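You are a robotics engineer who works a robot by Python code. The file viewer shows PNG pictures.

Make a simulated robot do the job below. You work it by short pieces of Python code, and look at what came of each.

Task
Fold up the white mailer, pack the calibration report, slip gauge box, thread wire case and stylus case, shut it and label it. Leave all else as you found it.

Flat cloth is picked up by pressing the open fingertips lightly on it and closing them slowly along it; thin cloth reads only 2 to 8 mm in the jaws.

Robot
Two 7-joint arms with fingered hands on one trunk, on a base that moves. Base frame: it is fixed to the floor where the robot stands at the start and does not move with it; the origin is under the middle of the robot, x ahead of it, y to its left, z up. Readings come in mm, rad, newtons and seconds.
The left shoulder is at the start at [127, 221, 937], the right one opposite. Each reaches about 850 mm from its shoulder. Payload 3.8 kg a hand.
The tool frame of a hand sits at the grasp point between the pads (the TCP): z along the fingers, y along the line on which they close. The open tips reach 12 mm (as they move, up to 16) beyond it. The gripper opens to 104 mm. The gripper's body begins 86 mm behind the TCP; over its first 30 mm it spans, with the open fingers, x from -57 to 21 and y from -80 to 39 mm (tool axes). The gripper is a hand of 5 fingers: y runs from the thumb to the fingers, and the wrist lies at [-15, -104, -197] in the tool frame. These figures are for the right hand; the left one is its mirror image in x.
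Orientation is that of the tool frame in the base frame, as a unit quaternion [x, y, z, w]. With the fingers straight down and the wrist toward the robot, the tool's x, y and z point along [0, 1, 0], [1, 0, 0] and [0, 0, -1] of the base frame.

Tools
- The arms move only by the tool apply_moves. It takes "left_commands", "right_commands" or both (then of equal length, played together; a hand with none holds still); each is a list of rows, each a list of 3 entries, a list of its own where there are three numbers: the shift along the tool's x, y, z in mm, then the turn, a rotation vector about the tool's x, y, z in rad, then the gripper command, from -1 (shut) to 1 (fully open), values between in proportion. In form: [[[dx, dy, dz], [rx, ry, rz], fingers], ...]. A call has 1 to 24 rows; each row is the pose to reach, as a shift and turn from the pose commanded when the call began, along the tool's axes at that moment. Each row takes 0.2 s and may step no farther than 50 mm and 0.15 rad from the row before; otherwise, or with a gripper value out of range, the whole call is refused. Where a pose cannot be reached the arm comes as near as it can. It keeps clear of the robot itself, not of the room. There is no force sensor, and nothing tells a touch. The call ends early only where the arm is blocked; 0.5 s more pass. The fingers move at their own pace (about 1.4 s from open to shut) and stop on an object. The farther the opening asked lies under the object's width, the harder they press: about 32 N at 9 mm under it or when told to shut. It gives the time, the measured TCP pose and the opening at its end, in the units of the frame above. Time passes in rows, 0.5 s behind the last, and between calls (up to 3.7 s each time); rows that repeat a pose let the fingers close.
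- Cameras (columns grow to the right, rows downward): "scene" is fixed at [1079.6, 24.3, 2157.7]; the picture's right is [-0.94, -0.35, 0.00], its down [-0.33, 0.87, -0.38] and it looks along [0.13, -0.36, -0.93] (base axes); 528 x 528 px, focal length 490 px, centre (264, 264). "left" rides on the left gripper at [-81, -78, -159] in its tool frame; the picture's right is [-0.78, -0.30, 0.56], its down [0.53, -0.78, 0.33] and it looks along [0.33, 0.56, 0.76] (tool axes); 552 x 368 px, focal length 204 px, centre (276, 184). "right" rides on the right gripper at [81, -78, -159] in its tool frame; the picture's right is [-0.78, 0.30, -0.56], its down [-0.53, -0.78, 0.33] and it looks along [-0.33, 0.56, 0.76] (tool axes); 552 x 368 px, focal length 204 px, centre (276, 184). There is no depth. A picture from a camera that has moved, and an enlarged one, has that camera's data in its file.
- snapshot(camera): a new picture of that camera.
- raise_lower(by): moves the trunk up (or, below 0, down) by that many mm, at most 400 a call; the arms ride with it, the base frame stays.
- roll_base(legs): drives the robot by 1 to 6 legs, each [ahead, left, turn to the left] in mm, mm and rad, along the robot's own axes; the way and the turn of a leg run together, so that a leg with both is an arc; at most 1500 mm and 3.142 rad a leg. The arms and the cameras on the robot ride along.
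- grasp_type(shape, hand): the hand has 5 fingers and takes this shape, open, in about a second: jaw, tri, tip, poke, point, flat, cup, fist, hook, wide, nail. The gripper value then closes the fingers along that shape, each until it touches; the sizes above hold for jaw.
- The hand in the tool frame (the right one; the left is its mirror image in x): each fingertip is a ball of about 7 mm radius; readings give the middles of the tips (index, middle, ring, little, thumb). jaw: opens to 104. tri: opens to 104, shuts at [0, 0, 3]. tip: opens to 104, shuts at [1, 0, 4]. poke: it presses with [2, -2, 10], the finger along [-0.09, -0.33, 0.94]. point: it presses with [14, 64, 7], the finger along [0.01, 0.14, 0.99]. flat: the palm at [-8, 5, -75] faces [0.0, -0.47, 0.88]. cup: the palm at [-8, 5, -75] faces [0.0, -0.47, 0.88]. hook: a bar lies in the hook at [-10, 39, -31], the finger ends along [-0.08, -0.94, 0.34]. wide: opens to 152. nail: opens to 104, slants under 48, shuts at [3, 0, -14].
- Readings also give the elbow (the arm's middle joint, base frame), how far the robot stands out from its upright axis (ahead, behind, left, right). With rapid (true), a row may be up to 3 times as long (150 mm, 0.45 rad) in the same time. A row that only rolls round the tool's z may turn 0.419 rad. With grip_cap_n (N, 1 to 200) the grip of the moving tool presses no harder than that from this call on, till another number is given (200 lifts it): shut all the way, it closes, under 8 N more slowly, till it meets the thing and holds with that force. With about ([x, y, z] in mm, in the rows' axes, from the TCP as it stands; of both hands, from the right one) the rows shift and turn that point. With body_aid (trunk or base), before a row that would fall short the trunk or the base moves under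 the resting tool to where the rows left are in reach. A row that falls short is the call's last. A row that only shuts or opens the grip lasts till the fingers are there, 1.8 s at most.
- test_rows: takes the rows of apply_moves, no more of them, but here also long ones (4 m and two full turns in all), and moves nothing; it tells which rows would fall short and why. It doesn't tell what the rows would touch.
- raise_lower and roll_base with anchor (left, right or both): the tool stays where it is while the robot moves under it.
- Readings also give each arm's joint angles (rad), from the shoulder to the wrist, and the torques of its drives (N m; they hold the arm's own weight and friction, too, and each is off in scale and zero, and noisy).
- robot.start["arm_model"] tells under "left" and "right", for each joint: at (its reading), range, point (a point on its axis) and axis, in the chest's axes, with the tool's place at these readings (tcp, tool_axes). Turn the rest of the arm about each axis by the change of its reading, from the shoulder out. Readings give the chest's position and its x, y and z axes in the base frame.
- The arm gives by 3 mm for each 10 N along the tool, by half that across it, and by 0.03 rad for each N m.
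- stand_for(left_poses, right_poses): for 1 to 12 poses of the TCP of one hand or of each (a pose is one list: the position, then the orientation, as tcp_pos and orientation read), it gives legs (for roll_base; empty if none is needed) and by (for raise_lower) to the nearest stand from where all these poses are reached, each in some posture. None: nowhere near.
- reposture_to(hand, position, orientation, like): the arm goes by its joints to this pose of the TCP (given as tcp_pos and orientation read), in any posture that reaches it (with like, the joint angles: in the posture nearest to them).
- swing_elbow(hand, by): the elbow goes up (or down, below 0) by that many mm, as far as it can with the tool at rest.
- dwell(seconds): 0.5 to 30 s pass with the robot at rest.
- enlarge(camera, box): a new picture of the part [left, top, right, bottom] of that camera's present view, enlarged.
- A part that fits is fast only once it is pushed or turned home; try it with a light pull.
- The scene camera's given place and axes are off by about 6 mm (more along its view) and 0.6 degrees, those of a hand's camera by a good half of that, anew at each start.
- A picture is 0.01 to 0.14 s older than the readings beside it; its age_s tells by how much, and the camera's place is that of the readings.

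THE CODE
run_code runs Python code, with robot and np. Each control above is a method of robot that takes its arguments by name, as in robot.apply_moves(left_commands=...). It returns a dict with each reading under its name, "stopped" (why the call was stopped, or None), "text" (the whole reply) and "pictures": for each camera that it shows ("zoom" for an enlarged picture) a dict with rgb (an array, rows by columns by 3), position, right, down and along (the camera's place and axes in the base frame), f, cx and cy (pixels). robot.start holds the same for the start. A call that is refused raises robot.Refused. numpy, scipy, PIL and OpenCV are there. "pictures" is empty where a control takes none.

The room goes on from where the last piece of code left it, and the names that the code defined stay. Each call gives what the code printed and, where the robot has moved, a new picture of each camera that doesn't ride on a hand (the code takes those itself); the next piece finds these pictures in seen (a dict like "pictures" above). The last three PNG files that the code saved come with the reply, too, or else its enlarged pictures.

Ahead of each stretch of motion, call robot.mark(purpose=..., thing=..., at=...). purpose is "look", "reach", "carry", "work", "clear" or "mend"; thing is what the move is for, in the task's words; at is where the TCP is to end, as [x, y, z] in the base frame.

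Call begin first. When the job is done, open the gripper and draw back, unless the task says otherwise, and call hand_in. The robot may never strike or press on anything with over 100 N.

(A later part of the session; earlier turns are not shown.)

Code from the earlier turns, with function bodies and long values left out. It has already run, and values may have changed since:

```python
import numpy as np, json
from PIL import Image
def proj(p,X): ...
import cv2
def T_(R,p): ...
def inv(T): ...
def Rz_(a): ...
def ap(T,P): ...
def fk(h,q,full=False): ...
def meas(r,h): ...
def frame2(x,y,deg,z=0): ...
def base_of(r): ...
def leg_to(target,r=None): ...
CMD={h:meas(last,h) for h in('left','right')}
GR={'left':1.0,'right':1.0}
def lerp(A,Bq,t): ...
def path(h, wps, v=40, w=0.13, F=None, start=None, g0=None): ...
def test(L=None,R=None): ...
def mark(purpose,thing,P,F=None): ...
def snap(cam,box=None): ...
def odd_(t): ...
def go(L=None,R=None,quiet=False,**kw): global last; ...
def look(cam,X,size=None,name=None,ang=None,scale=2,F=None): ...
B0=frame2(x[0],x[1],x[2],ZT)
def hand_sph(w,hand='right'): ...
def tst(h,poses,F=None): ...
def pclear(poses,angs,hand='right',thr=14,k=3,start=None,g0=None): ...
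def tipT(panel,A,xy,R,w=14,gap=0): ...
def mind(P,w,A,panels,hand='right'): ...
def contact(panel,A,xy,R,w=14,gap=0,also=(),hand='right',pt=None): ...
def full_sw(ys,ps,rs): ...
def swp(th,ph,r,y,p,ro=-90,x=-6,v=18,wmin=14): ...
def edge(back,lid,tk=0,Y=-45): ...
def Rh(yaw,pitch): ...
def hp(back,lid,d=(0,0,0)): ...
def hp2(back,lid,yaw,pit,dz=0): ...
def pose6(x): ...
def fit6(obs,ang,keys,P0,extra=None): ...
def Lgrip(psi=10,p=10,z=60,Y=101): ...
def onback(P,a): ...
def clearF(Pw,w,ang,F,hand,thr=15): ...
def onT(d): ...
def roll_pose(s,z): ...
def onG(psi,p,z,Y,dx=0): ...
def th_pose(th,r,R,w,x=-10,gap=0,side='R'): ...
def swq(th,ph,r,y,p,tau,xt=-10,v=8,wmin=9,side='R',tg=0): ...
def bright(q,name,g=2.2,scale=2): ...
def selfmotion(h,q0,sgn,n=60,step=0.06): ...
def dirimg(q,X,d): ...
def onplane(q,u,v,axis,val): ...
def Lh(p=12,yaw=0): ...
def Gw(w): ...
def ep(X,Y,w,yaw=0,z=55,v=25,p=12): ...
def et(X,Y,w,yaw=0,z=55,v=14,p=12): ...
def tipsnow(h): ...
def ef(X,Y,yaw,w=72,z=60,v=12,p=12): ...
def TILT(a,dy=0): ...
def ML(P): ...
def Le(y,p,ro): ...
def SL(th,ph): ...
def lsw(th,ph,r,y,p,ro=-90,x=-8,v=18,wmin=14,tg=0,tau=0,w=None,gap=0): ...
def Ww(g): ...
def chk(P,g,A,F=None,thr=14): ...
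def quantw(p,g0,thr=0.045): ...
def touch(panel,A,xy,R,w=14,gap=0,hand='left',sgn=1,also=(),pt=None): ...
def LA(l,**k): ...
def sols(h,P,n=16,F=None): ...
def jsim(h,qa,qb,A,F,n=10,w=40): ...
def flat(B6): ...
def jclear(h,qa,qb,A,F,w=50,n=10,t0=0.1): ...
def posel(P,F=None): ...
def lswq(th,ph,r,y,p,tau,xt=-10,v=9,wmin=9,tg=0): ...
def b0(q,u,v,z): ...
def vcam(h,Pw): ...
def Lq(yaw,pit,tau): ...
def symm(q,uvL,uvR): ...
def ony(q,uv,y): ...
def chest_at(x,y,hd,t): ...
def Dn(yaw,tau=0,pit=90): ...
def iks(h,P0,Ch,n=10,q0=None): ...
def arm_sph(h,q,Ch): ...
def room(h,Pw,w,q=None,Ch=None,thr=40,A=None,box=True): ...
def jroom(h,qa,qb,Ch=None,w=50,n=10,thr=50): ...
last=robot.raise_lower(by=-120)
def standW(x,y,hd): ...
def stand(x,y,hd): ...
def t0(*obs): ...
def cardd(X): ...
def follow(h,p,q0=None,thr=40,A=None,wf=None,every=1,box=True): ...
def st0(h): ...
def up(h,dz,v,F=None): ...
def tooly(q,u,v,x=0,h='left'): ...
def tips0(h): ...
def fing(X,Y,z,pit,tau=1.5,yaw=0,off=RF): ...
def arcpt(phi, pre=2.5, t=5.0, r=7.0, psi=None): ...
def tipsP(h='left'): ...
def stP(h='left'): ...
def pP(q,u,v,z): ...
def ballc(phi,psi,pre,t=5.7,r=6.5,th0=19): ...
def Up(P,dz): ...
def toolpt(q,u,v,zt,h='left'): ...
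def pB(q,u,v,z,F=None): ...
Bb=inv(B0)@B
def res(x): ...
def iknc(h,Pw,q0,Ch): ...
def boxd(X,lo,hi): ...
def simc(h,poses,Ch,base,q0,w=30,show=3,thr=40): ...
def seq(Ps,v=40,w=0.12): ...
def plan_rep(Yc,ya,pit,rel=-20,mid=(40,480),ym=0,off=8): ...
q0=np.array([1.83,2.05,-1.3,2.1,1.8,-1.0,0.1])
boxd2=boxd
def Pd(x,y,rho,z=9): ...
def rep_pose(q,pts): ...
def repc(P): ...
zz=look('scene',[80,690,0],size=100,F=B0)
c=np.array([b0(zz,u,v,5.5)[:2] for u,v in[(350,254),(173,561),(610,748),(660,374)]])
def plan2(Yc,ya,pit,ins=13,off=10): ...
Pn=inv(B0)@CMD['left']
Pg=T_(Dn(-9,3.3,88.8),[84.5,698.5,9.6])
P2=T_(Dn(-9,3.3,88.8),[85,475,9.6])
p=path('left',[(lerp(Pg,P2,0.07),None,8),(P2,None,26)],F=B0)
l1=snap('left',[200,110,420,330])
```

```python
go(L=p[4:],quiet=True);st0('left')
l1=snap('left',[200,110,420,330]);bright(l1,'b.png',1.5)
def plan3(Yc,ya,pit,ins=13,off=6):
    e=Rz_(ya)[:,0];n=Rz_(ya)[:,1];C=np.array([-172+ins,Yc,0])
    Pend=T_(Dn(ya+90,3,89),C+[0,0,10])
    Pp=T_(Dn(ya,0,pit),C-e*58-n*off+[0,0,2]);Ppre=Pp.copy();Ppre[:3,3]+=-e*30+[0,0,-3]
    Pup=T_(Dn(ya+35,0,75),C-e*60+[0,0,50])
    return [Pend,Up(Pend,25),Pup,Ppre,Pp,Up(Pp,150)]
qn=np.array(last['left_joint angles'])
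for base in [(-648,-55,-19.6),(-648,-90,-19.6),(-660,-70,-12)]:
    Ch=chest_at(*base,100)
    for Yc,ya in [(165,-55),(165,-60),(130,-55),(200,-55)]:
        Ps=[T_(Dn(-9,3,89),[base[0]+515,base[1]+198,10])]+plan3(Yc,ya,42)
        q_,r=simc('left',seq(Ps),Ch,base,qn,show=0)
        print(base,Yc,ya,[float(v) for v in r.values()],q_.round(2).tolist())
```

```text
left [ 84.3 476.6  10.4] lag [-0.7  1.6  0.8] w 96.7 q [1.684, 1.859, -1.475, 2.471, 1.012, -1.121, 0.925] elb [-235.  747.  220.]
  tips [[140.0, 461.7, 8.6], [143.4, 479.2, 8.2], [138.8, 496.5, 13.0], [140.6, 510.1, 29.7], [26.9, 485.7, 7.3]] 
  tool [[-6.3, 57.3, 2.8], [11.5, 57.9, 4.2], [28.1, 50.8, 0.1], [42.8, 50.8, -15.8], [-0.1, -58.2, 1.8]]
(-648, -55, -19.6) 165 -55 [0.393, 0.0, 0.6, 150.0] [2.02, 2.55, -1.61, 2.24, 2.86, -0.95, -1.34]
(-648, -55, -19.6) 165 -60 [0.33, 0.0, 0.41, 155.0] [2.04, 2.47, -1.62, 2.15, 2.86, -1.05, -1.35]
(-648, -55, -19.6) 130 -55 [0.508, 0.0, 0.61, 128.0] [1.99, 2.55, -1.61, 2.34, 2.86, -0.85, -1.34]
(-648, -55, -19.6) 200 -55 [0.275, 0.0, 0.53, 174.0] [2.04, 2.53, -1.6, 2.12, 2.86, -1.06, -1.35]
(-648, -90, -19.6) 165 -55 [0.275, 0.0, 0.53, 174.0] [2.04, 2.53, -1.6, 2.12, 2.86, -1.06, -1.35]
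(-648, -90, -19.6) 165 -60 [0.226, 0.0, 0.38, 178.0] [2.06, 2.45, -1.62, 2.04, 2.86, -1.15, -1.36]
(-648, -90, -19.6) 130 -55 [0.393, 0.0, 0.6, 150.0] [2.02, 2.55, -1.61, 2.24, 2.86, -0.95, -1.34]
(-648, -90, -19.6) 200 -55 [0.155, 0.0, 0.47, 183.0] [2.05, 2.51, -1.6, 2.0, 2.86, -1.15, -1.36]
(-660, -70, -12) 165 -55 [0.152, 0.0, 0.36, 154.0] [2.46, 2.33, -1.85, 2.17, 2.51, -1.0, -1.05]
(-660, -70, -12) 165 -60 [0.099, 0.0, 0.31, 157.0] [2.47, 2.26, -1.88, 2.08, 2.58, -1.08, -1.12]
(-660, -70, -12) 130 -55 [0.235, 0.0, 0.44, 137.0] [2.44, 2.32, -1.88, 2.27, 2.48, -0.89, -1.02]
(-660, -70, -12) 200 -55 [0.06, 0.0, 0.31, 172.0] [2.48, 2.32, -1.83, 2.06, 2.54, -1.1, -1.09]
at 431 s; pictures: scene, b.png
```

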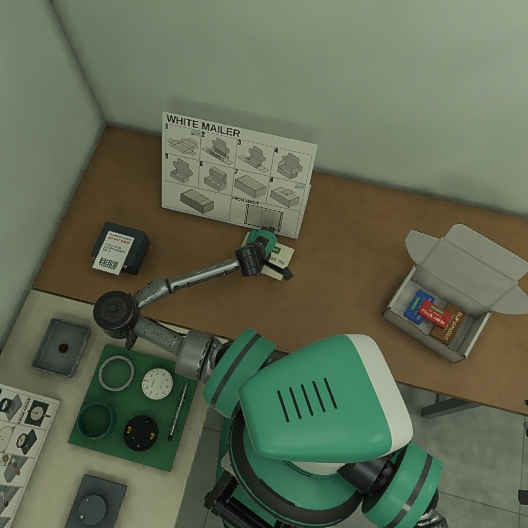

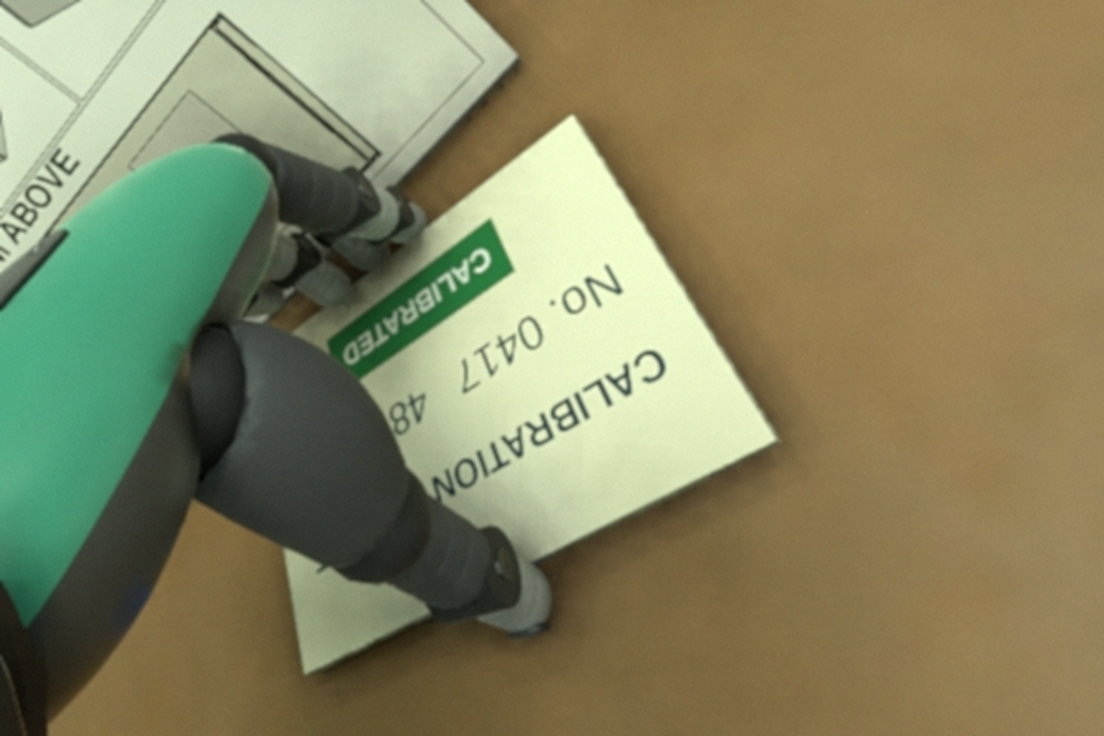

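```python
base=(-648,-70,-19.6);Ch=chest_at(*base,100);print(ap(inv(B0)@Ch,fk('left',q0,True)[1][1]))
Ps=[T_(Dn(-9,3,89),[base[0]+515,base[1]+198,10])]+plan3(200,-58,42)
simc('left',seq(Ps),Ch,base,qn,show=2)
```

```text
[-489.63  108.41  204.16]
[-133.  128.   10.] [1.71, 1.89, -1.44, 2.5, 1.05, -1.13, 0.91]  elb [-453.  399.  216.] wr [-239.  150.  206.] trunk 183 []
[-142.  152.   10.] [1.71, 1.92, -1.44, 2.51, 0.98, -1.26, 1.13] ERR elb [-461.  400.  217.] wr [-243.  153.  206.] trunk 187 []
[-150.  175.   10.] [1.71, 1.93, -1.44, 2.51, 0.94, -1.4, 1.33] ERR elb [-464.  401.  218.] wr [-244.  156.  206.] trunk 188 []
[-159.  199.   10.] [1.71, 1.93, -1.44, 2.51, 0.93, -1.55, 1.52] ERR elb [-463.  400.  218.] wr [-244.  155.  206.] trunk 188 []
[-164.  207.   37.] [1.77, 2.07, -1.39, 2.51, 1.01, -1.43, 1.32] ERR elb [-507.  401.  218.] wr [-255.  190.  232.] trunk 192 []
[-171.  219.   41.] [1.8, 2.31, -1.44, 2.51, 1.06, -1.13, 0.99] ERR elb [-575.  389.  216.] wr [-280.  243.  230.] trunk 192 []
[-179.  231.   44.] [1.82, 2.48, -1.48, 2.51, 1.25, -0.87, 0.57] ERR elb [-622.  370.  211.] wr [-306.  277.  224.] trunk 187 []
[-186.  243.   48.] [1.89, 2.57, -1.54, 2.51, 1.58, -0.76, 0.03] ERR elb [-643.  358.  195.] wr [-321.  295.  217.] trunk 193 []
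[-193.  253.   45.] [1.9, 2.57, -1.6, 2.4, 1.99, -0.72, -0.55] ERR elb [-643.  358.  192.] wr [-315.  330.  200.] trunk 193 []
[-198.  259.   30.] [1.69, 2.57, -1.7, 2.26, 2.7, -0.66, -1.35] ERR elb [-642.  358.  236.] wr [-323.  377.  154.] trunk 193 []
[-204.  265.   16.] [1.82, 2.55, -1.86, 2.08, 2.86, -0.89, -1.65]  elb [-640.  360.  200.] wr [-330.  424.  110.] trunk 196 []
[-210.  270.    2.] [2.05, 2.49, -2.01, 1.88, 2.86, -1.17, -1.78]  elb [-621.  365.  149.] wr [-316.  457.   63.] trunk 207 ['tab2:wristj 2']
[-195.  246.   35.] [2.07, 2.47, -1.95, 1.95, 2.86, -1.13, -1.7]  elb [-614.  368.  146.] wr [-297.  437.   89.] trunk 212 ['tab2:wristj 31']
[-195.  246.  113.] [2.05, 2.49, -1.72, 2.01, 2.86, -1.14, -1.47]  elb [-618.  368.  155.] wr [-297.  437.  167.] trunk 210 []
[-195.  246.  152.] [2.06, 2.47, -1.61, 2.02, 2.86, -1.15, -1.36]  elb [-615.  370.  158.] wr [-297.  437.  206.] trunk 213 []
at 431 s; pictures: none, as the robot has not moved
```

```python
for base in [(-700,-20,-19.6),(-730,0,-19.6),(-730,-40,-19.6),(-760,0,-19.6),(-720,-20,-12)]:
    Ch=chest_at(*base,100)
    for Yc,ya in [(170,-55),(170,-60),(140,-58),(200,-58)]:
        Ps=[T_(Dn(-9,3,89),[-110,230,10])]+plan3(Yc,ya,42)
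        q_,r=simc('left',seq(Ps),Ch,base,[1.7,1.8,-1.44,2.1,1.5,-0.9,0.1],show=0)
        print(base,Yc,ya,[float(v) for v in r.values()],q_.round(2).tolist())
```

```text
(-700, -20, -19.6) 170 -55 [0.116, 0.0, 0.41, 168.0] [2.36, 2.38, -1.78, 2.2, 2.51, -0.89, -1.05]
(-700, -20, -19.6) 170 -60 [0.057, 0.0, 0.35, 173.0] [2.46, 2.33, -1.84, 2.11, 2.51, -1.01, -1.06]
(-700, -20, -19.6) 140 -58 [0.133, 0.0, 0.44, 158.0] [2.43, 2.34, -1.85, 2.23, 2.46, -0.88, -1.0]
(-700, -20, -19.6) 200 -58 [0.016, 0.0, 0.32, 187.0] [2.47, 2.36, -1.81, 2.06, 2.51, -1.06, -1.07]
(-730, 0, -19.6) 170 -55 [0.0, 0.02, 0.51, 184.0] [2.44, 2.28, -1.88, 2.17, 2.43, -0.82, -0.99]
(-730, 0, -19.6) 170 -60 [0.0, 0.05, 0.38, 190.0] [2.47, 2.22, -1.9, 2.08, 2.51, -0.91, -1.07]
(-730, 0, -19.6) 140 -58 [0.0, 0.02, 0.54, 175.0] [2.44, 2.22, -1.92, 2.19, 2.45, -0.78, -1.0]
(-730, 0, -19.6) 200 -58 [0.0, 0.07, 0.36, 202.0] [2.48, 2.26, -1.87, 2.03, 2.5, -0.97, -1.07]
(-730, -40, -19.6) 170 -55 [0.0, 0.06, 0.38, 204.0] [2.47, 2.3, -1.85, 2.06, 2.47, -0.94, -1.04]
(-730, -40, -19.6) 170 -60 [0.0, 0.09, 0.33, 209.0] [2.48, 2.23, -1.87, 1.97, 2.54, -1.03, -1.11]
(-730, -40, -19.6) 140 -58 [0.0, 0.05, 0.4, 192.0] [2.47, 2.25, -1.89, 2.09, 2.49, -0.91, -1.05]
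(-730, -40, -19.6) 200 -58 [0.0, 0.12, 0.31, 222.0] [2.49, 2.25, -1.84, 1.92, 2.54, -1.08, -1.11]
(-760, 0, -19.6) 170 -55 [0.0, 0.13, 0.49, 210.0] [2.47, 2.18, -1.93, 2.08, 2.45, -0.79, -1.02]
(-760, 0, -19.6) 170 -60 [0.0, 0.16, 0.4, 217.0] [2.48, 2.11, -1.95, 1.98, 2.55, -0.88, -1.11]
(-760, 0, -19.6) 140 -58 [0.0, 0.13, 0.51, 202.0] [2.47, 2.11, -1.97, 2.09, 2.48, -0.75, -1.04]
(-760, 0, -19.6) 200 -58 [0.0, 0.17, 0.36, 228.0] [2.49, 2.15, -1.92, 1.94, 2.53, -0.93, -1.11]
(-720, -20, -12) 170 -55 [0.0, 0.07, 0.5, 181.0] [2.46, 2.09, -1.98, 2.12, 2.53, -0.77, -1.07]
(-720, -20, -12) 170 -60 [0.0, 0.11, 0.42, 187.0] [2.45, 2.02, -1.99, 2.03, 2.64, -0.86, -1.18]
(-720, -20, -12) 140 -58 [0.0, 0.07, 0.52, 172.0] [2.45, 2.03, -2.01, 2.14, 2.57, -0.73, -1.1]
(-720, -20, -12) 200 -58 [0.0, 0.12, 0.38, 199.0] [2.47, 2.07, -1.97, 1.99, 2.62, -0.91, -1.17]
at 431 s; pictures: none, as the robot has not moved
```

```python
s0=snap('scene');r0=snap('right');bright(r0,'r.png',1.2)
im=np.array(Image.fromarray(s0['rgb'].astype(np.uint8)).resize((1056,1056),Image.LANCZOS))
for x,y in[(-740,-20)]:
    c=[ap(B0,[x+349*np.cos(t),y+349*np.sin(t),-850]) for t in np.linspace(0,6.3,40)]
    cv2.polylines(im,[np.round(proj(s0,np.array(c))*2).astype(np.int32)],True,(255,0,0),1)
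Image.fromarray(im).save('s.png')
Tc=B0@T_(Dn(-110.5),[3.8,-45.1,127.8]);rt=np.array([-0.78,-0.30,0.56]);dn=np.array([0.53,-0.78,0.33]);al=np.array([0.33,0.56,0.76])
for u,v in[(687,36),(925,45),(490,247),(445,43)]:
    d=Tc[:3,:3]@(al+rt*(u/2-276)/204+dn*(v/2-184)/204);o=ap(Tc,[-81,-78,-159]);print(ap(inv(B0),o-d*o[2]/d[2]).round(0))
```

```text
[-1255. -1456.  -850.]
[-1246.  -579.  -850.]
[  -85. -1689.  -850.]
[-1135. -3902.  -850.]
at 431 s; pictures: r.png, s.png
```

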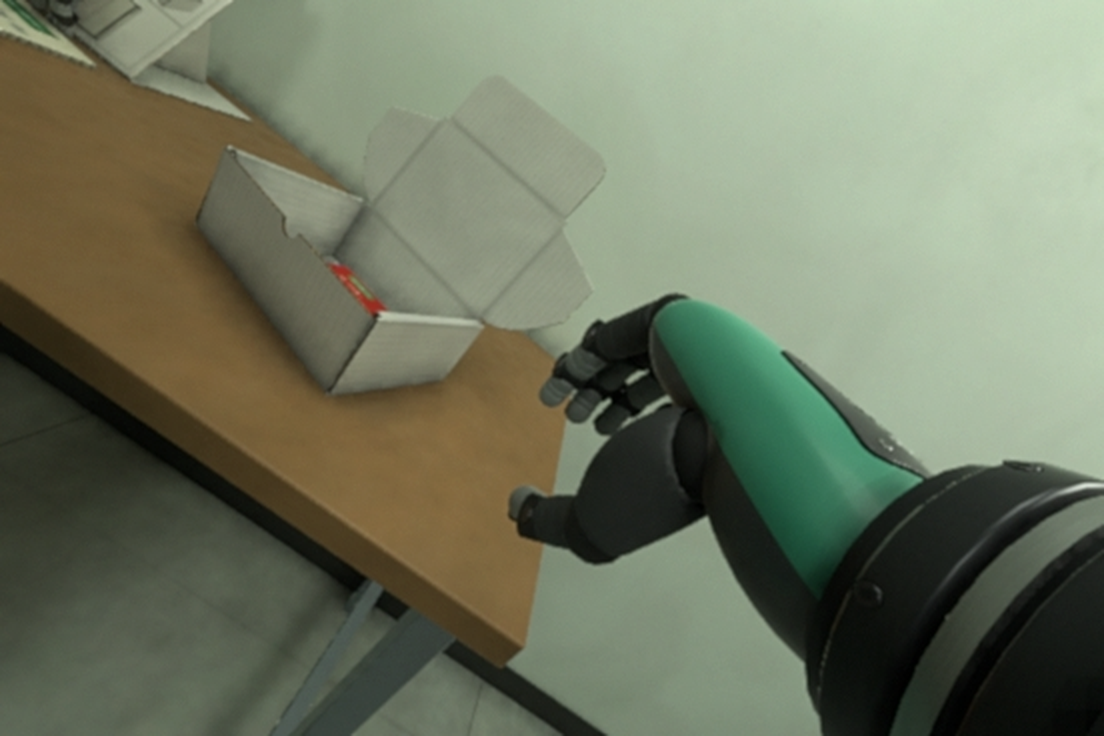

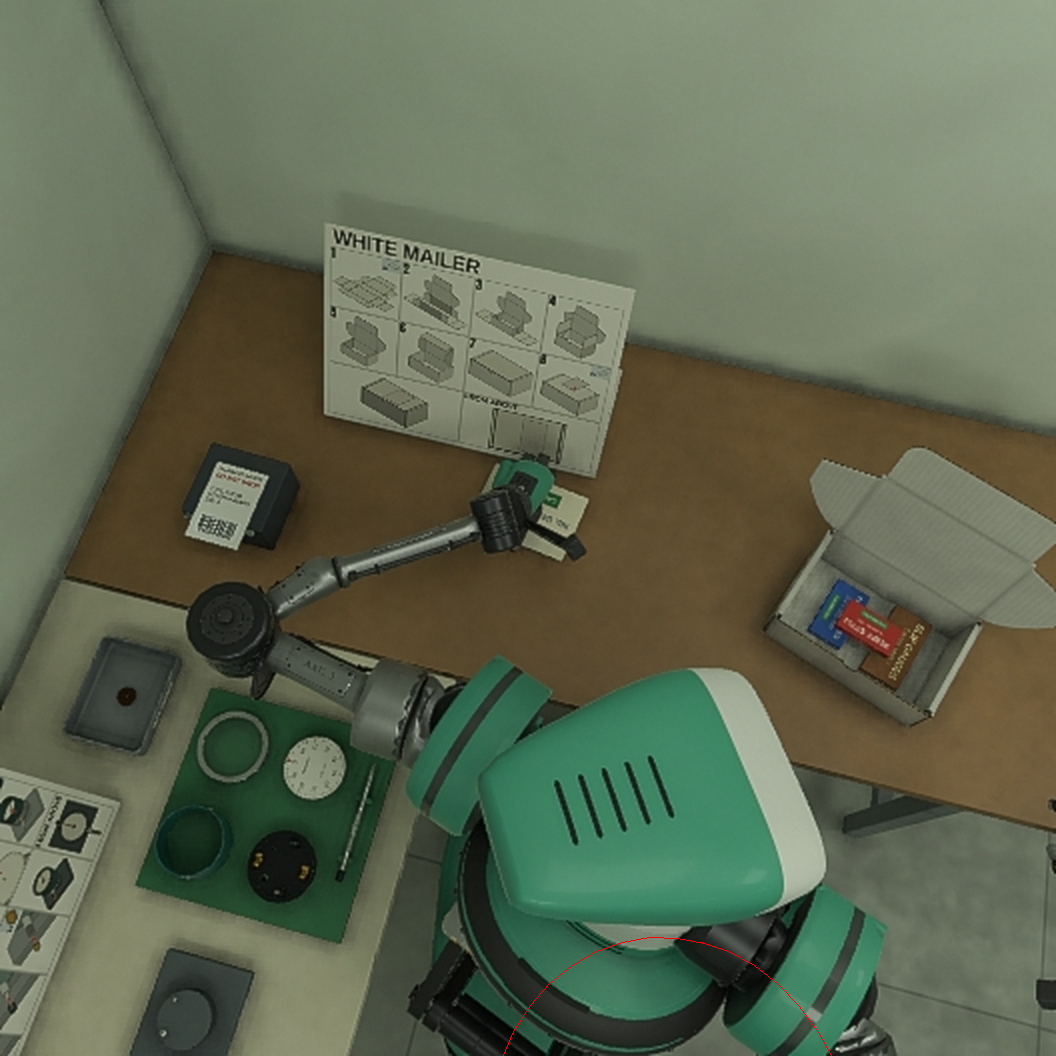

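```python
def roll2(x,y,hd,**kw):
    global last
    d={h:inv(meas(last,h))@CMD[h] for h in('left','right')}
    last=robot.roll_base(legs=[leg_to(B0@frame2(x,y,hd,-850))],**kw)
    for h in d: CMD[h]=meas(last,h)@d[h]
    M=inv(B0)@base_of(last);print(last['stopped'],odd_(last['text']),'at',M[:2,3].round(1),round(np.degrees(np.arctan2(M[1,0],M[0,0])),1),'t',last['t'],last['trunk travel left (down, up)'])
M=inv(B0)@base_of(last);bx,by=M[:2,3];print(bx,by)
mark('carry','calibration report',[-158,170,10],F=B0)
roll2(bx-135,by-75,-19.6,anchor='left');st0('left')
l1=snap('left',[200,110,420,330]);bright(l1,'b.png',1.5)
```

```text
-429.93163531268686 276.7548530232539
None [] at [-565.8  204.5] -19.4 t 434.4 [-150.0, 306.0]
left [ 83.4 475.9  10.7] lag [-0.7  1.6  0.8] w 100.9 q [1.644, 1.641, -1.422, 1.895, 1.197, -0.974, 0.543] elb [-312.  654.  214.]
  tips [[139.2, 461.2, 8.2], [142.5, 478.5, 8.5], [137.9, 495.8, 13.3], [139.7, 509.5, 30.0], [24.7, 484.8, 6.4]] 
  tool [[-6.1, 57.3, 3.5], [11.5, 57.9, 4.2], [28.1, 50.8, 0.1], [42.8, 50.8, -15.8], [-0.5, -59.5, 2.9]]
at 434 s; pictures: scene, b.png
```

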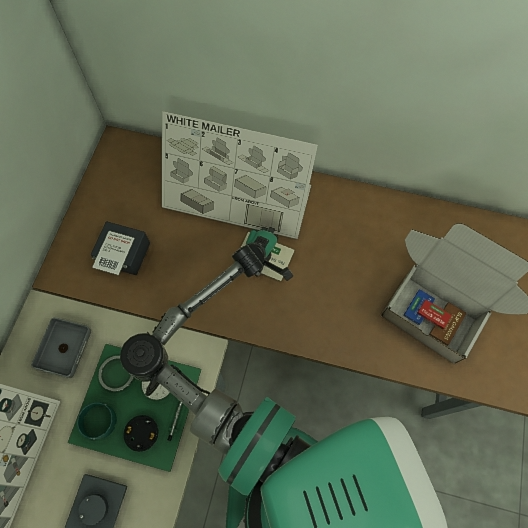

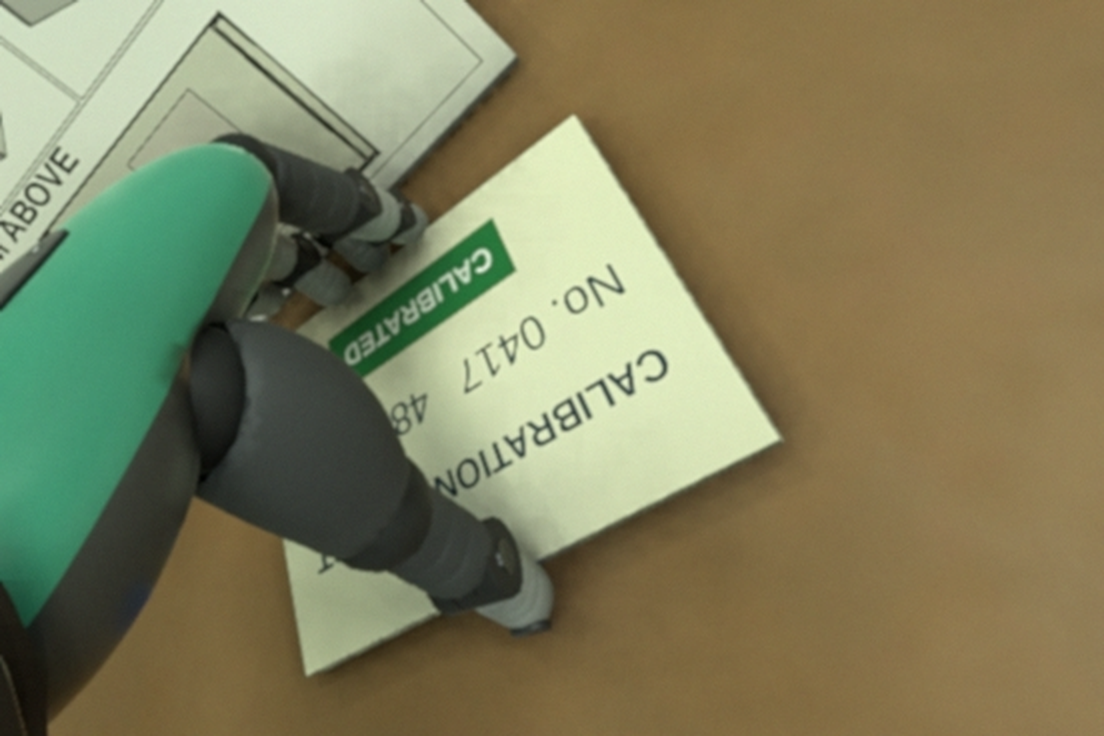

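```python
roll2(-735,-20,-19.4);st0('left')
q=snap('left');bright(q,'l.png',1.3)
```

```text
None [] at [-736.   -30.6] -19.4 t 437.2 [-150.0, 306.0]
left [-85.5 250.1  13.9] lag [-0.7  1.6  0.8] w 95.8 q [1.646, 1.642, -1.421, 1.899, 1.196, -0.972, 0.545] elb [-484.  432.  214.]
  tips [[-33.0, 235.9, 10.8], [-29.3, 253.0, 12.8], [-31.0, 269.9, 16.9], [-29.3, 283.6, 33.6], [-141.8, 259.2, 10.8]] 
  tool [[-6.1, 53.9, 4.4], [11.5, 55.0, 3.4], [28.1, 50.8, 0.1], [42.8, 50.8, -15.8], [0.2, -57.1, 1.4]]
at 437 s; pictures: scene, l.png
```

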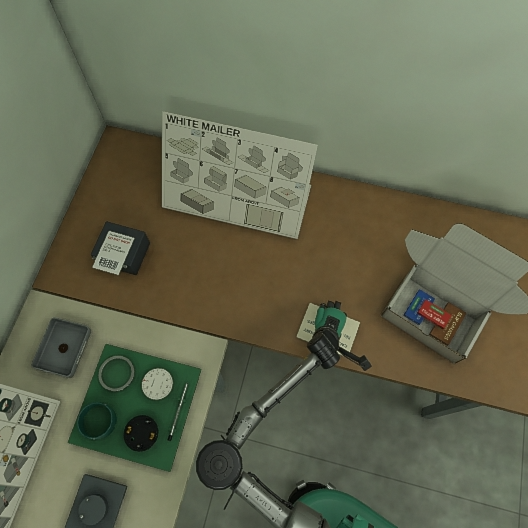

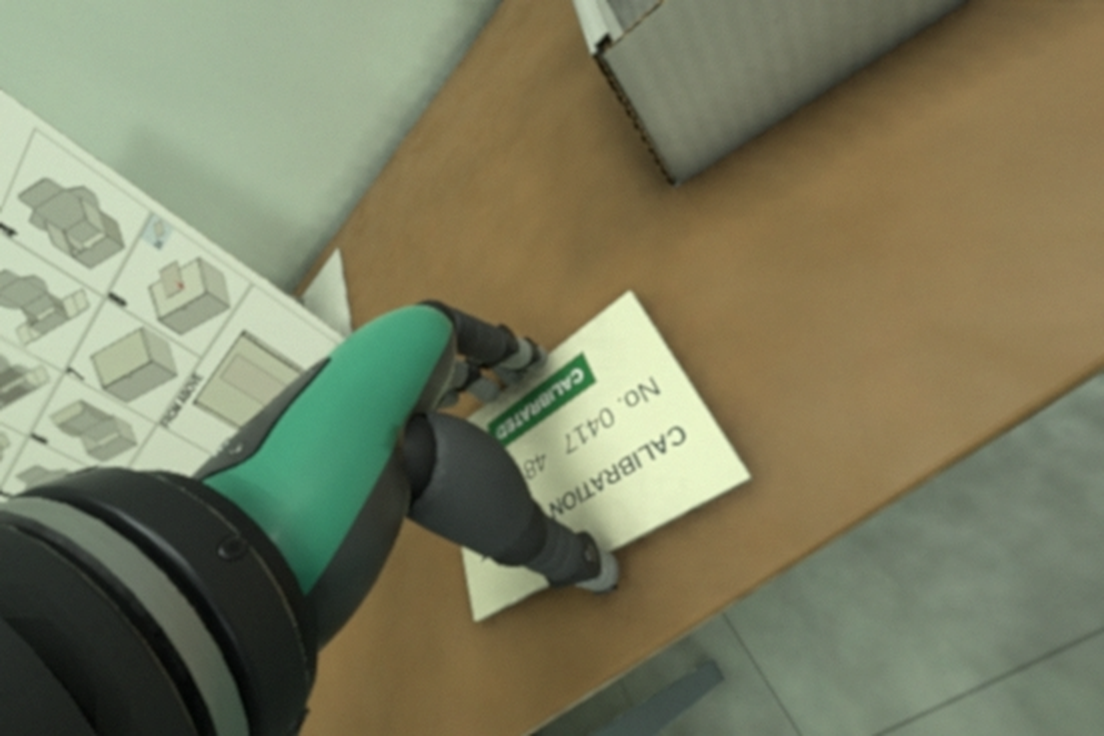

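```python
print(tips0('left').round(1),last['left_joint torques'])
c=np.array([b0(q,u,v,5.5)[:2] for u,v in[(631,291),(751,478),(476,622)]]);print(c.round(1).tolist(),np.linalg.norm(c[0]-c[1]),np.linalg.norm(c[2]-c[1]))
print('edge',[b0(q,u,v,-1).round(1).tolist() for u,v in[(1103,366),(800,556),(530,733)]],'box',b0(q,676,185,0).round(1),ap(Bb,[-73.5,112,0]))
l1=snap('left',[220,130,400,330]);bright(l1,'b.png',1.6)
zz=look('scene',[-86,250,0],size=80,F=B0);bright(zz,'c.png',1.4)
```

```text
[[ -32.   236.2   11. ]
 [ -29.1  252.9   12. ]
 [ -30.2  270.2   17. ]
 [ -28.6  284.1   33. ]
 [-141.2  258.4   10. ]] [4.79, 2.41, 6.24, -1.62, -0.19, -0.21, -0.03]
[[-42.2, 173.0], [-146.1, 187.5], [-126.3, 333.5]] 104.86272610510365 147.40420968987107
edge [[-173.2, 96.8, -1.0], [-172.8, 192.3, -1.0], [-174.5, 326.8, -1.0]] box [ -5.4 117.9   0. ] [ -6.58 119.27   0.  ]
at 437 s; pictures: scene, b.png, c.png
```

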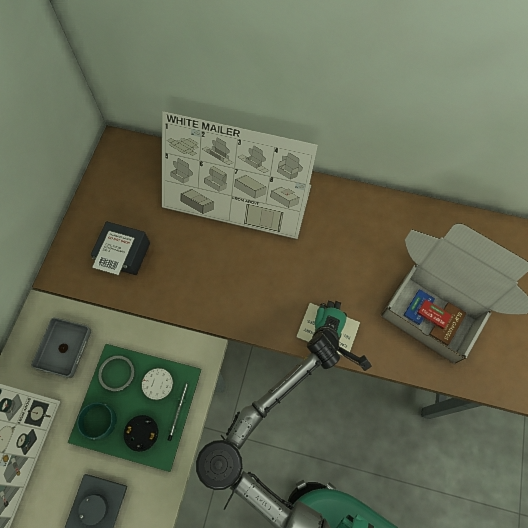

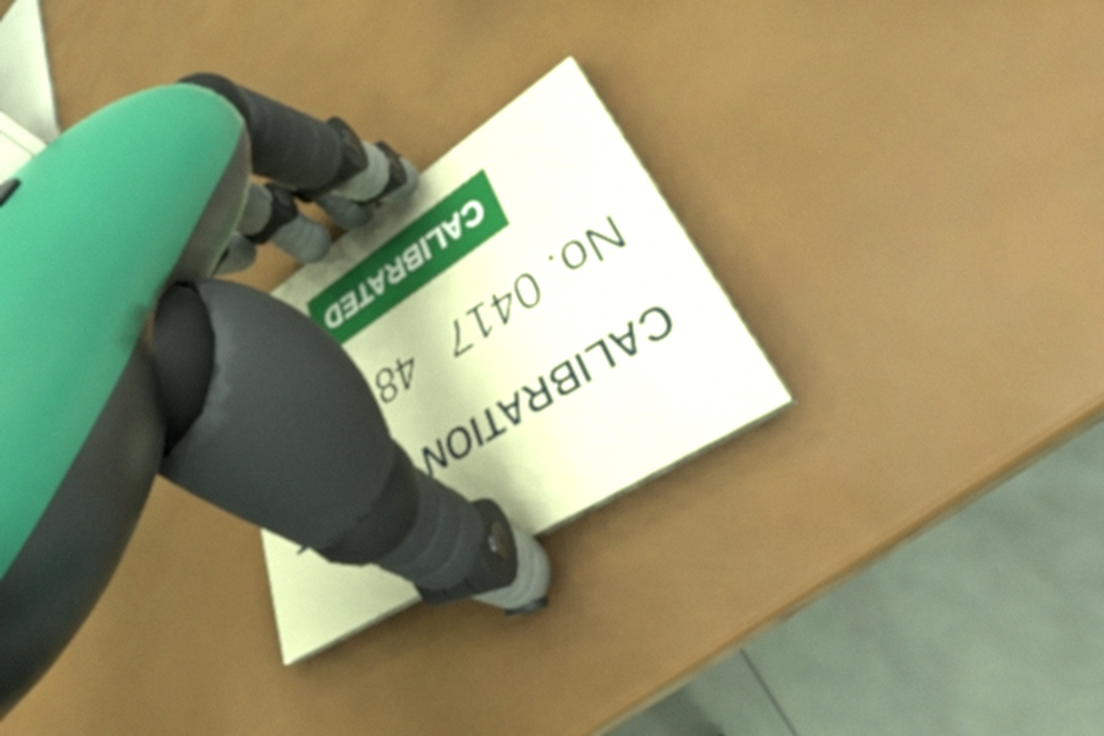

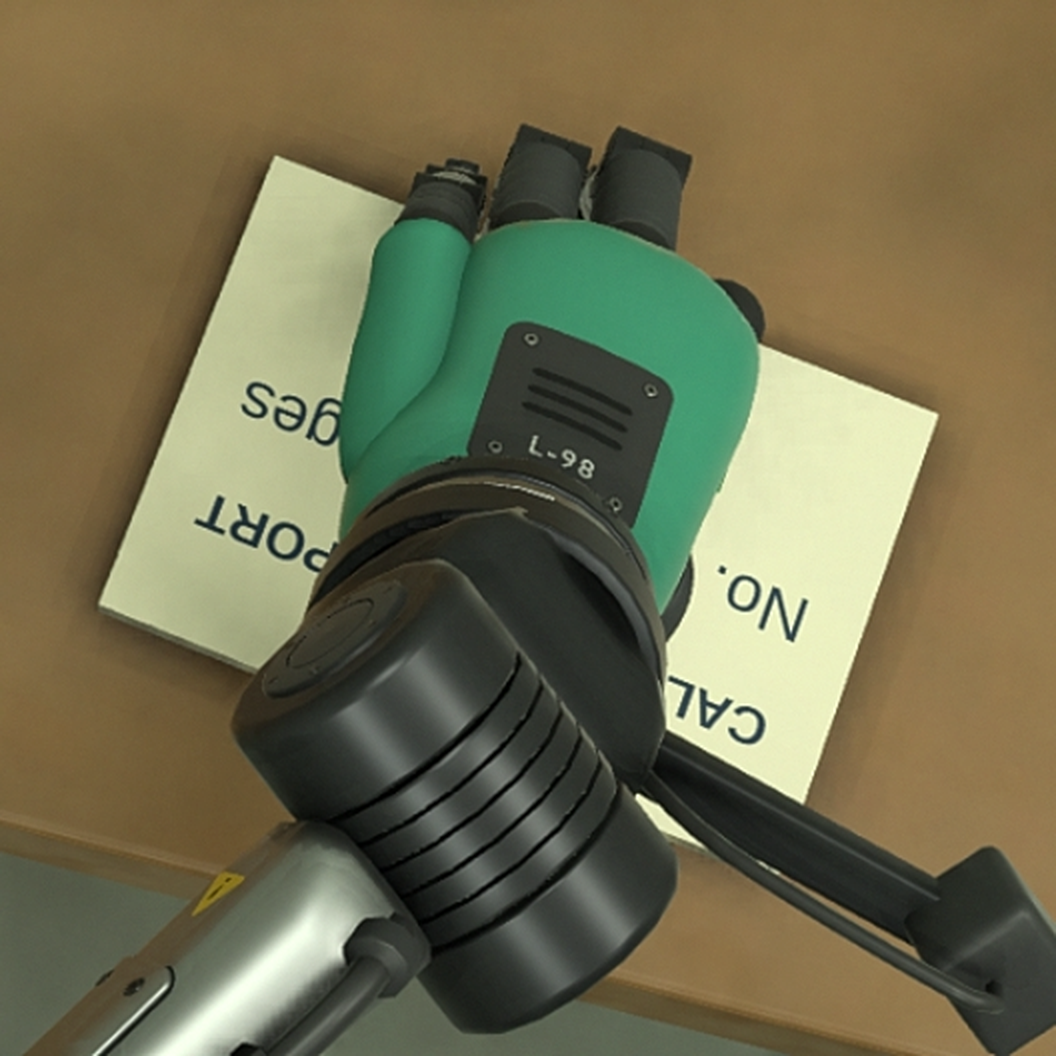

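```python
Pn=inv(B0)@CMD['left'];print(Pn[:3,3])
Pg=Pn.copy();Pg[2,3]=9.4;Pg[0,3]+=0.5
go(L=[(B0@Pn,Gw(108)),(B0@Up(Pg,1.5),Gw(108)),(B0@Pg,Gw(108)),(B0@Pg,Gw(98))],quiet=True,grip_cap_n=3.5);st0('left')
l1=snap('left',[220,130,400,330]);bright(l1,'b.png',1.6)
Pend=T_(Dn(32,3.3,88.8),[-150,178,9.4])
p=path('left',[(Pend,None)],F=B0,v=16,w=0.09);print(len(p));follow('left',p,every=3);test(L=p)
```

```text
[-84.78 248.43  13.11]
left [-83.4 249.4  11.3] lag [0.9 1.  1.9] w 100.0 q [1.641, 1.642, -1.422, 1.901, 1.189, -0.963, 0.552] elb [-484.  432.  214.]
  tips [[-29.9, 235.9, 8.3], [-23.5, 251.4, 11.3], [-27.3, 269.1, 14.7], [-25.3, 282.0, 32.1], [-141.8, 258.9, 7.1]] 
  tool [[-5.4, 54.8, 4.5], [11.0, 58.9, 2.5], [28.1, 52.5, -0.1], [42.1, 53.1, -16.8], [0.3, -59.2, 2.3]]
8
[-92. 240.   9.] [1.64, 1.63, -1.42, 1.96, 1.1, -1.03, 0.71]  elbz 214 []
[-117.  213.    9.] [1.64, 1.57, -1.42, 2.09, 0.93, -1.28, 1.13]  elbz 212 []
[-142.  187.    9.] [1.64, 1.46, -1.42, 2.16, 0.88, -1.57, 1.48]  elbz 206 []
[-150.  178.    9.] [1.65, 1.42, -1.41, 2.17, 0.88, -1.66, 1.59]  elbz 204 []
8 rows: every row is in reach
left fingertips at the last pose, as now bent (base frame): [[971.0, -344.0, 857.0], [987.0, -336.0, 859.0], [996.0, -321.0, 863.0], [1006.0, -313.0, 880.0], [905.0, -251.0, 857.0]]
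at 440 s; pictures: scene, b.png
```

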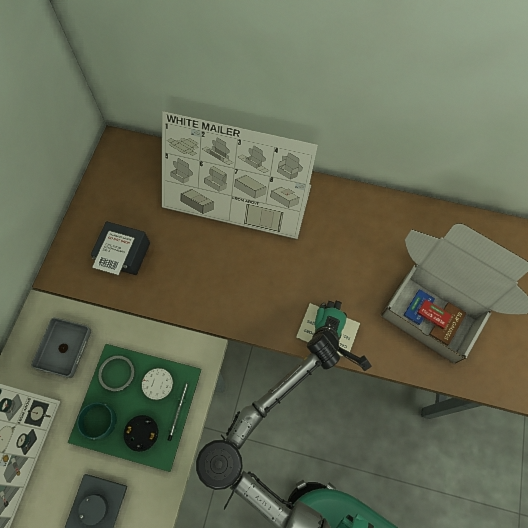

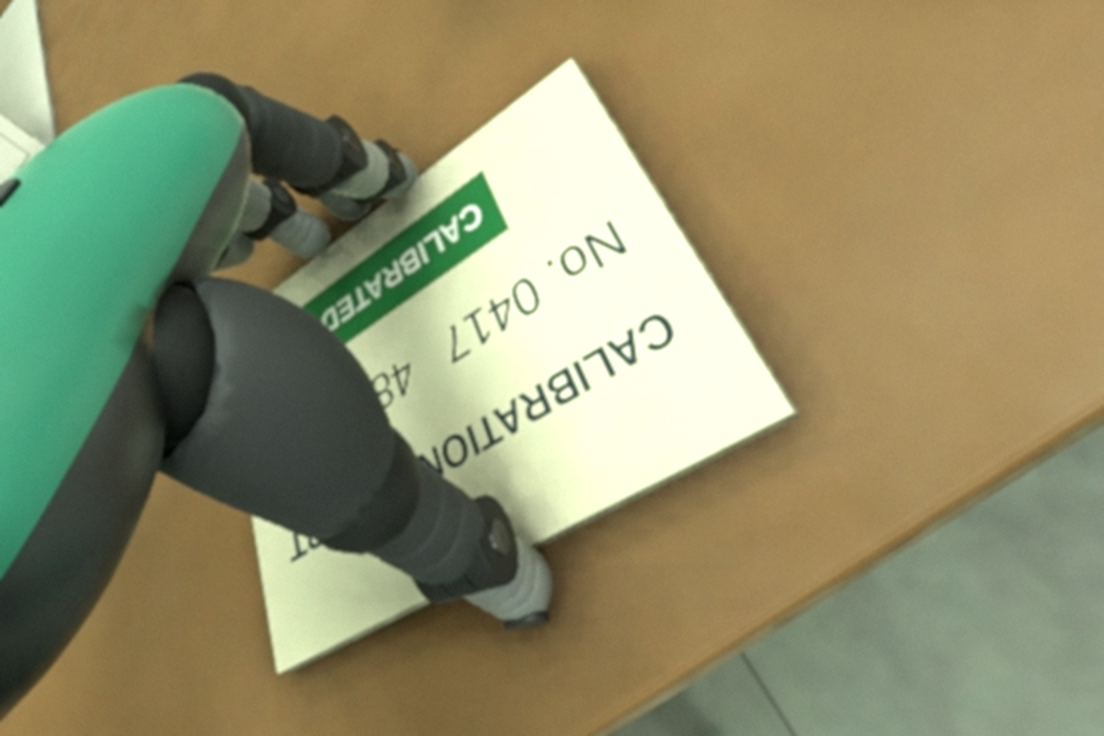

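```python
Pend=T_(Dn(32,3.3,88.8),[-153,178,9.4])
p=path('left',[(Pend,None)],F=B0,v=15,w=0.08)
mark('carry','calibration report',Pend,F=B0)
go(L=p,quiet=True);st0('left')
q=snap('left');bright(q,'l.png',1.3)
zz=look('scene',[-160,180,0],size=90,F=B0);bright(zz,'c.png',1.4)
```

```text
left [-151.1  179.8   13. ] lag [1.9 1.8 3.6] w 100.0 q [1.613, 1.426, -1.374, 2.182, 0.873, -1.674, 1.593] elb [-426.  402.  203.]
  tips [[-101.8, 204.6, 9.7], [-107.0, 220.5, 12.7], [-121.5, 231.4, 16.0], [-129.8, 241.9, 33.8], [-200.2, 149.3, 9.3]] 
  tool [[-5.4, 54.8, 4.5], [11.0, 58.9, 2.5], [28.1, 52.5, -0.1], [42.4, 51.5, -17.1], [0.1, -57.9, 2.1]]
at 442 s; pictures: scene, l.png, c.png
```

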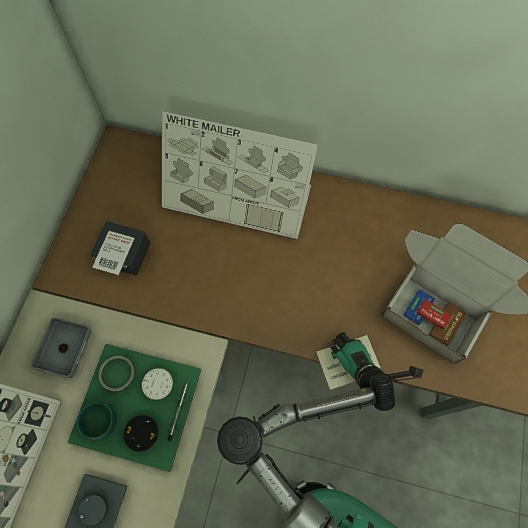

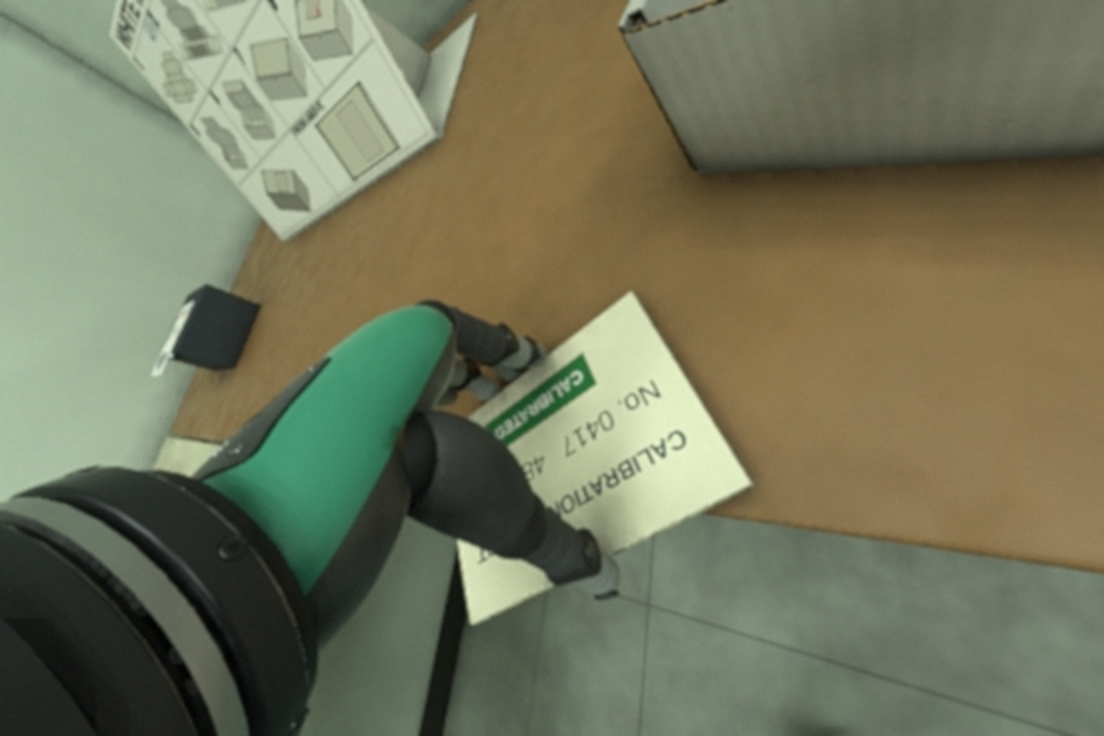

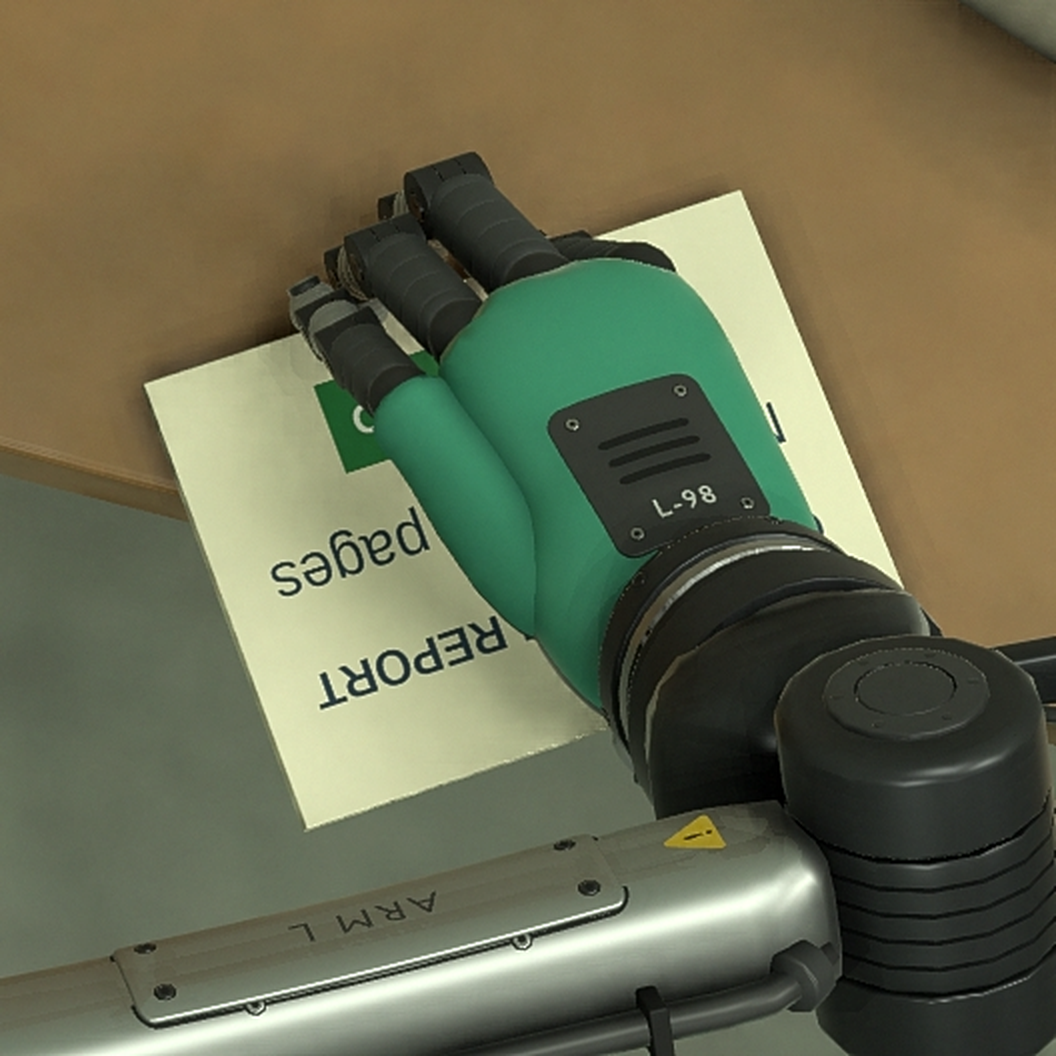

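```python
c=np.array([b0(q,u,v,5.5)[:2] for u,v in[(632,291),(753,484),(470,625)]]);print(c.round(1).tolist(),(c[0]+c[2])/2,np.degrees(np.arctan2(*(c[1]-c[2])[::-1])))
print('edge',[b0(q,u,v,-1).round(1).tolist() for u,v in[(1103,572),(720,515)]])
c2=np.array([b0(zz,u,v,5.5)[:2] for u,v in[(740,190),(143,384),(305,828)]]);print(c2.round(1).tolist(),(c2[0]+c2[2])/2,np.degrees(np.arctan2(*(c2[0]-c2[1])[::-1])))
print('edge',[b0(zz,u,v,-1).round(1).tolist() for u,v in[(0,445),(175,492)]])
print(tips0('left').round(1))
```

```text
[[-70.8, 148.4], [-159.6, 91.6], [-240.4, 218.0]] [-155.57  183.24] -57.440191430377475
edge [[-171.5, 14.5, -1.0], [-171.7, 104.4, -1.0]]
[[-71.0, 148.5], [-150.5, 273.5], [-239.0, 217.4]] [-154.98  182.95] -57.560055056636145
edge [[-171.0, 302.0, -1.0], [-171.5, 260.8, -1.0]]
[[-103.   203.8    7. ]
 [-109.3  219.6    9. ]
 [-123.1  231.2   13. ]
 [-131.   241.2   30. ]
 [-201.8  148.4    7. ]]
at 442 s; pictures: scene
```

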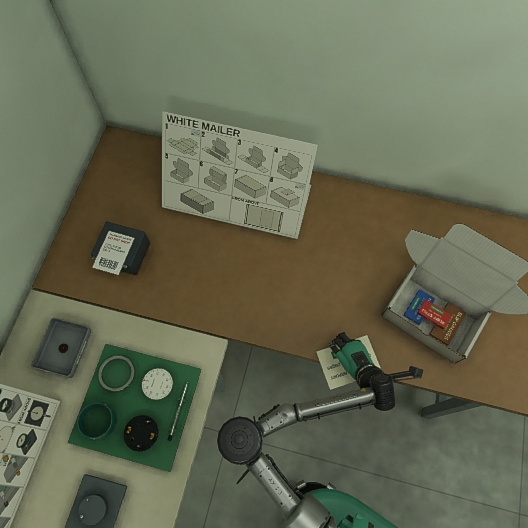

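```python
RC=np.array([-155.3,183.1,0]);ya=-57.5;e=Rz_(ya)[:,0];n=Rz_(ya)[:,1];Em=RC-74*e
def Pq(a,z,pit,yaw=ya,off=7): return T_(Dn(yaw,0,pit),Em+a*e-off*n+[0,0,z])
Pn=inv(B0)@CMD['left']
p0=[(B0@Up(Pn,2),Gw(104)),(B0@Up(Pn,4),Gw(112)),(B0@Up(Pn,6),Gw(112)),(B0@Up(Pn,16),Gw(112))]
p1=path('left',[(Up(Pn,32),None,16),(Pq(10,58,76,-22),Gw(70)),(Pq(-28,34,52,-52),Gw(46)),(Pq(-24,5,42),None,16)],F=B0,v=30,w=0.13,start=p0[-1][0],g0=Gw(112));p1=quantw(p1,Gw(112))
print(len(p1),[round(Ww(g)) for _,g in p1])
def repclear(P,w):
    S,N=hand_sph(w,'left');X=ap(P,S[:,:3]);Xr=(X-RC)@Rz_(ya);d=boxd2(Xr,[-74,-52.5,0],[74,52.5,5.7])-S[:,3];db=boxd2(X,[-171.6,-315,-32],[400,1080,0])-S[:,3]
    return N[d.argmin()],round(d.min()),N[db.argmin()],round(db.min())
print([repclear(inv(B0)@P,Ww(g)) for P,g in p1]);print(repclear(Pq(20,5,42),46),repclear(Pq(20,5,42),12))
p2=path('left',[(Pq(20,5,42),None,15),(Pq(52,100,42),None,30)],F=B0,start=p1[-1][0],g0=p1[-1][1])
follow('left',p0+p1+p2,every=2);test(L=p0+p1+p2)
```

```text
16 [112, 107, 101, 96, 91, 85, 80, 74, 69, 65, 60, 56, 51, 46, 46, 46]
[('th0', 24, 'idx0', 30), ('th0', 25, 'idx0', 34), ('th0', 24, 'idx0', 38), ('th0', 25, 'idx0', 42), ('th0', 25, 'idx0', 45), ('th0', 26, 'mid0', 48), ('th0', 28, 'mid0', 51), ('th0', 32, 'mid0', 54), ('th0', 36, 'mid0', 56), ('th0', 35, 'mid0', 54), ('th0', 35, 'mid0', 52), ('th0', 36, 'mid0', 49), ('th0', 39, 'mid0', 47), ('idx0', 36, 'mid0', 46), ('idx0', 25, 'ring0', 34), ('idx0', 11, 'ring0', 21)]
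('th0', 6, 'mid0', 17) ('th0', -7, 'mid0', 5)
[-153.  178.   11.] [1.61, 1.42, -1.37, 2.18, 0.88, -1.68, 1.59]  elbz 203 []
[-153.  178.   15.] [1.62, 1.42, -1.37, 2.18, 0.89, -1.68, 1.58]  elbz 204 []
[-153.  178.   41.] [1.66, 1.42, -1.33, 2.17, 0.93, -1.73, 1.55]  elbz 208 []
[-164.  192.   46.] [1.65, 1.62, -1.33, 2.3, 0.92, -1.48, 1.35]  elbz 217 []
[-175.  206.   50.] [1.65, 1.84, -1.35, 2.38, 0.97, -1.17, 1.1]  elbz 227 []
[-186.  221.   54.] [1.65, 2.02, -1.39, 2.39, 1.13, -0.86, 0.75]  elbz 234 []
[-196.  235.   57.] [1.66, 2.16, -1.44, 2.34, 1.48, -0.61, 0.2]  elbz 238 []
[-204.  247.   48.] [1.87, 2.25, -1.69, 2.25, 1.99, -0.54, -0.54]  elbz 200 []
[-212.  259.   39.] [2.18, 2.32, -1.93, 2.09, 2.31, -0.76, -1.08]  elbz 139 []
[-215.  264.   20.] [2.39, 2.35, -2.12, 1.91, 2.49, -0.97, -1.41]  elbz 96 ['tab2:wristj 27']
[-207.  251.    5.] [2.51, 2.35, -2.26, 1.83, 2.56, -1.01, -1.53]  elbz 77 ['tab2:wristj 17']
[-192.  228.    5.] [2.54, 2.31, -2.32, 1.85, 2.55, -0.94, -1.52]  elbz 77 ['tab2:elbow 27']
[-182.  212.   49.] [2.52, 2.25, -2.23, 1.93, 2.55, -0.88, -1.4]  elbz 91 ['tab2:elbow 25']
[-173.  198.  100.] [2.49, 2.17, -2.12, 1.98, 2.54, -0.82, -1.26]  elbz 109 ['tab2:elbow 27']
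27 rows: every row is in reach
left fingertips at the last pose, as now bent (base frame): [[924.0, -292.0, 989.0], [933.0, -307.0, 992.0], [949.0, -316.0, 990.0], [968.0, -318.0, 1000.0], [987.0, -248.0, 906.0]]
at 442 s; pictures: scene
```

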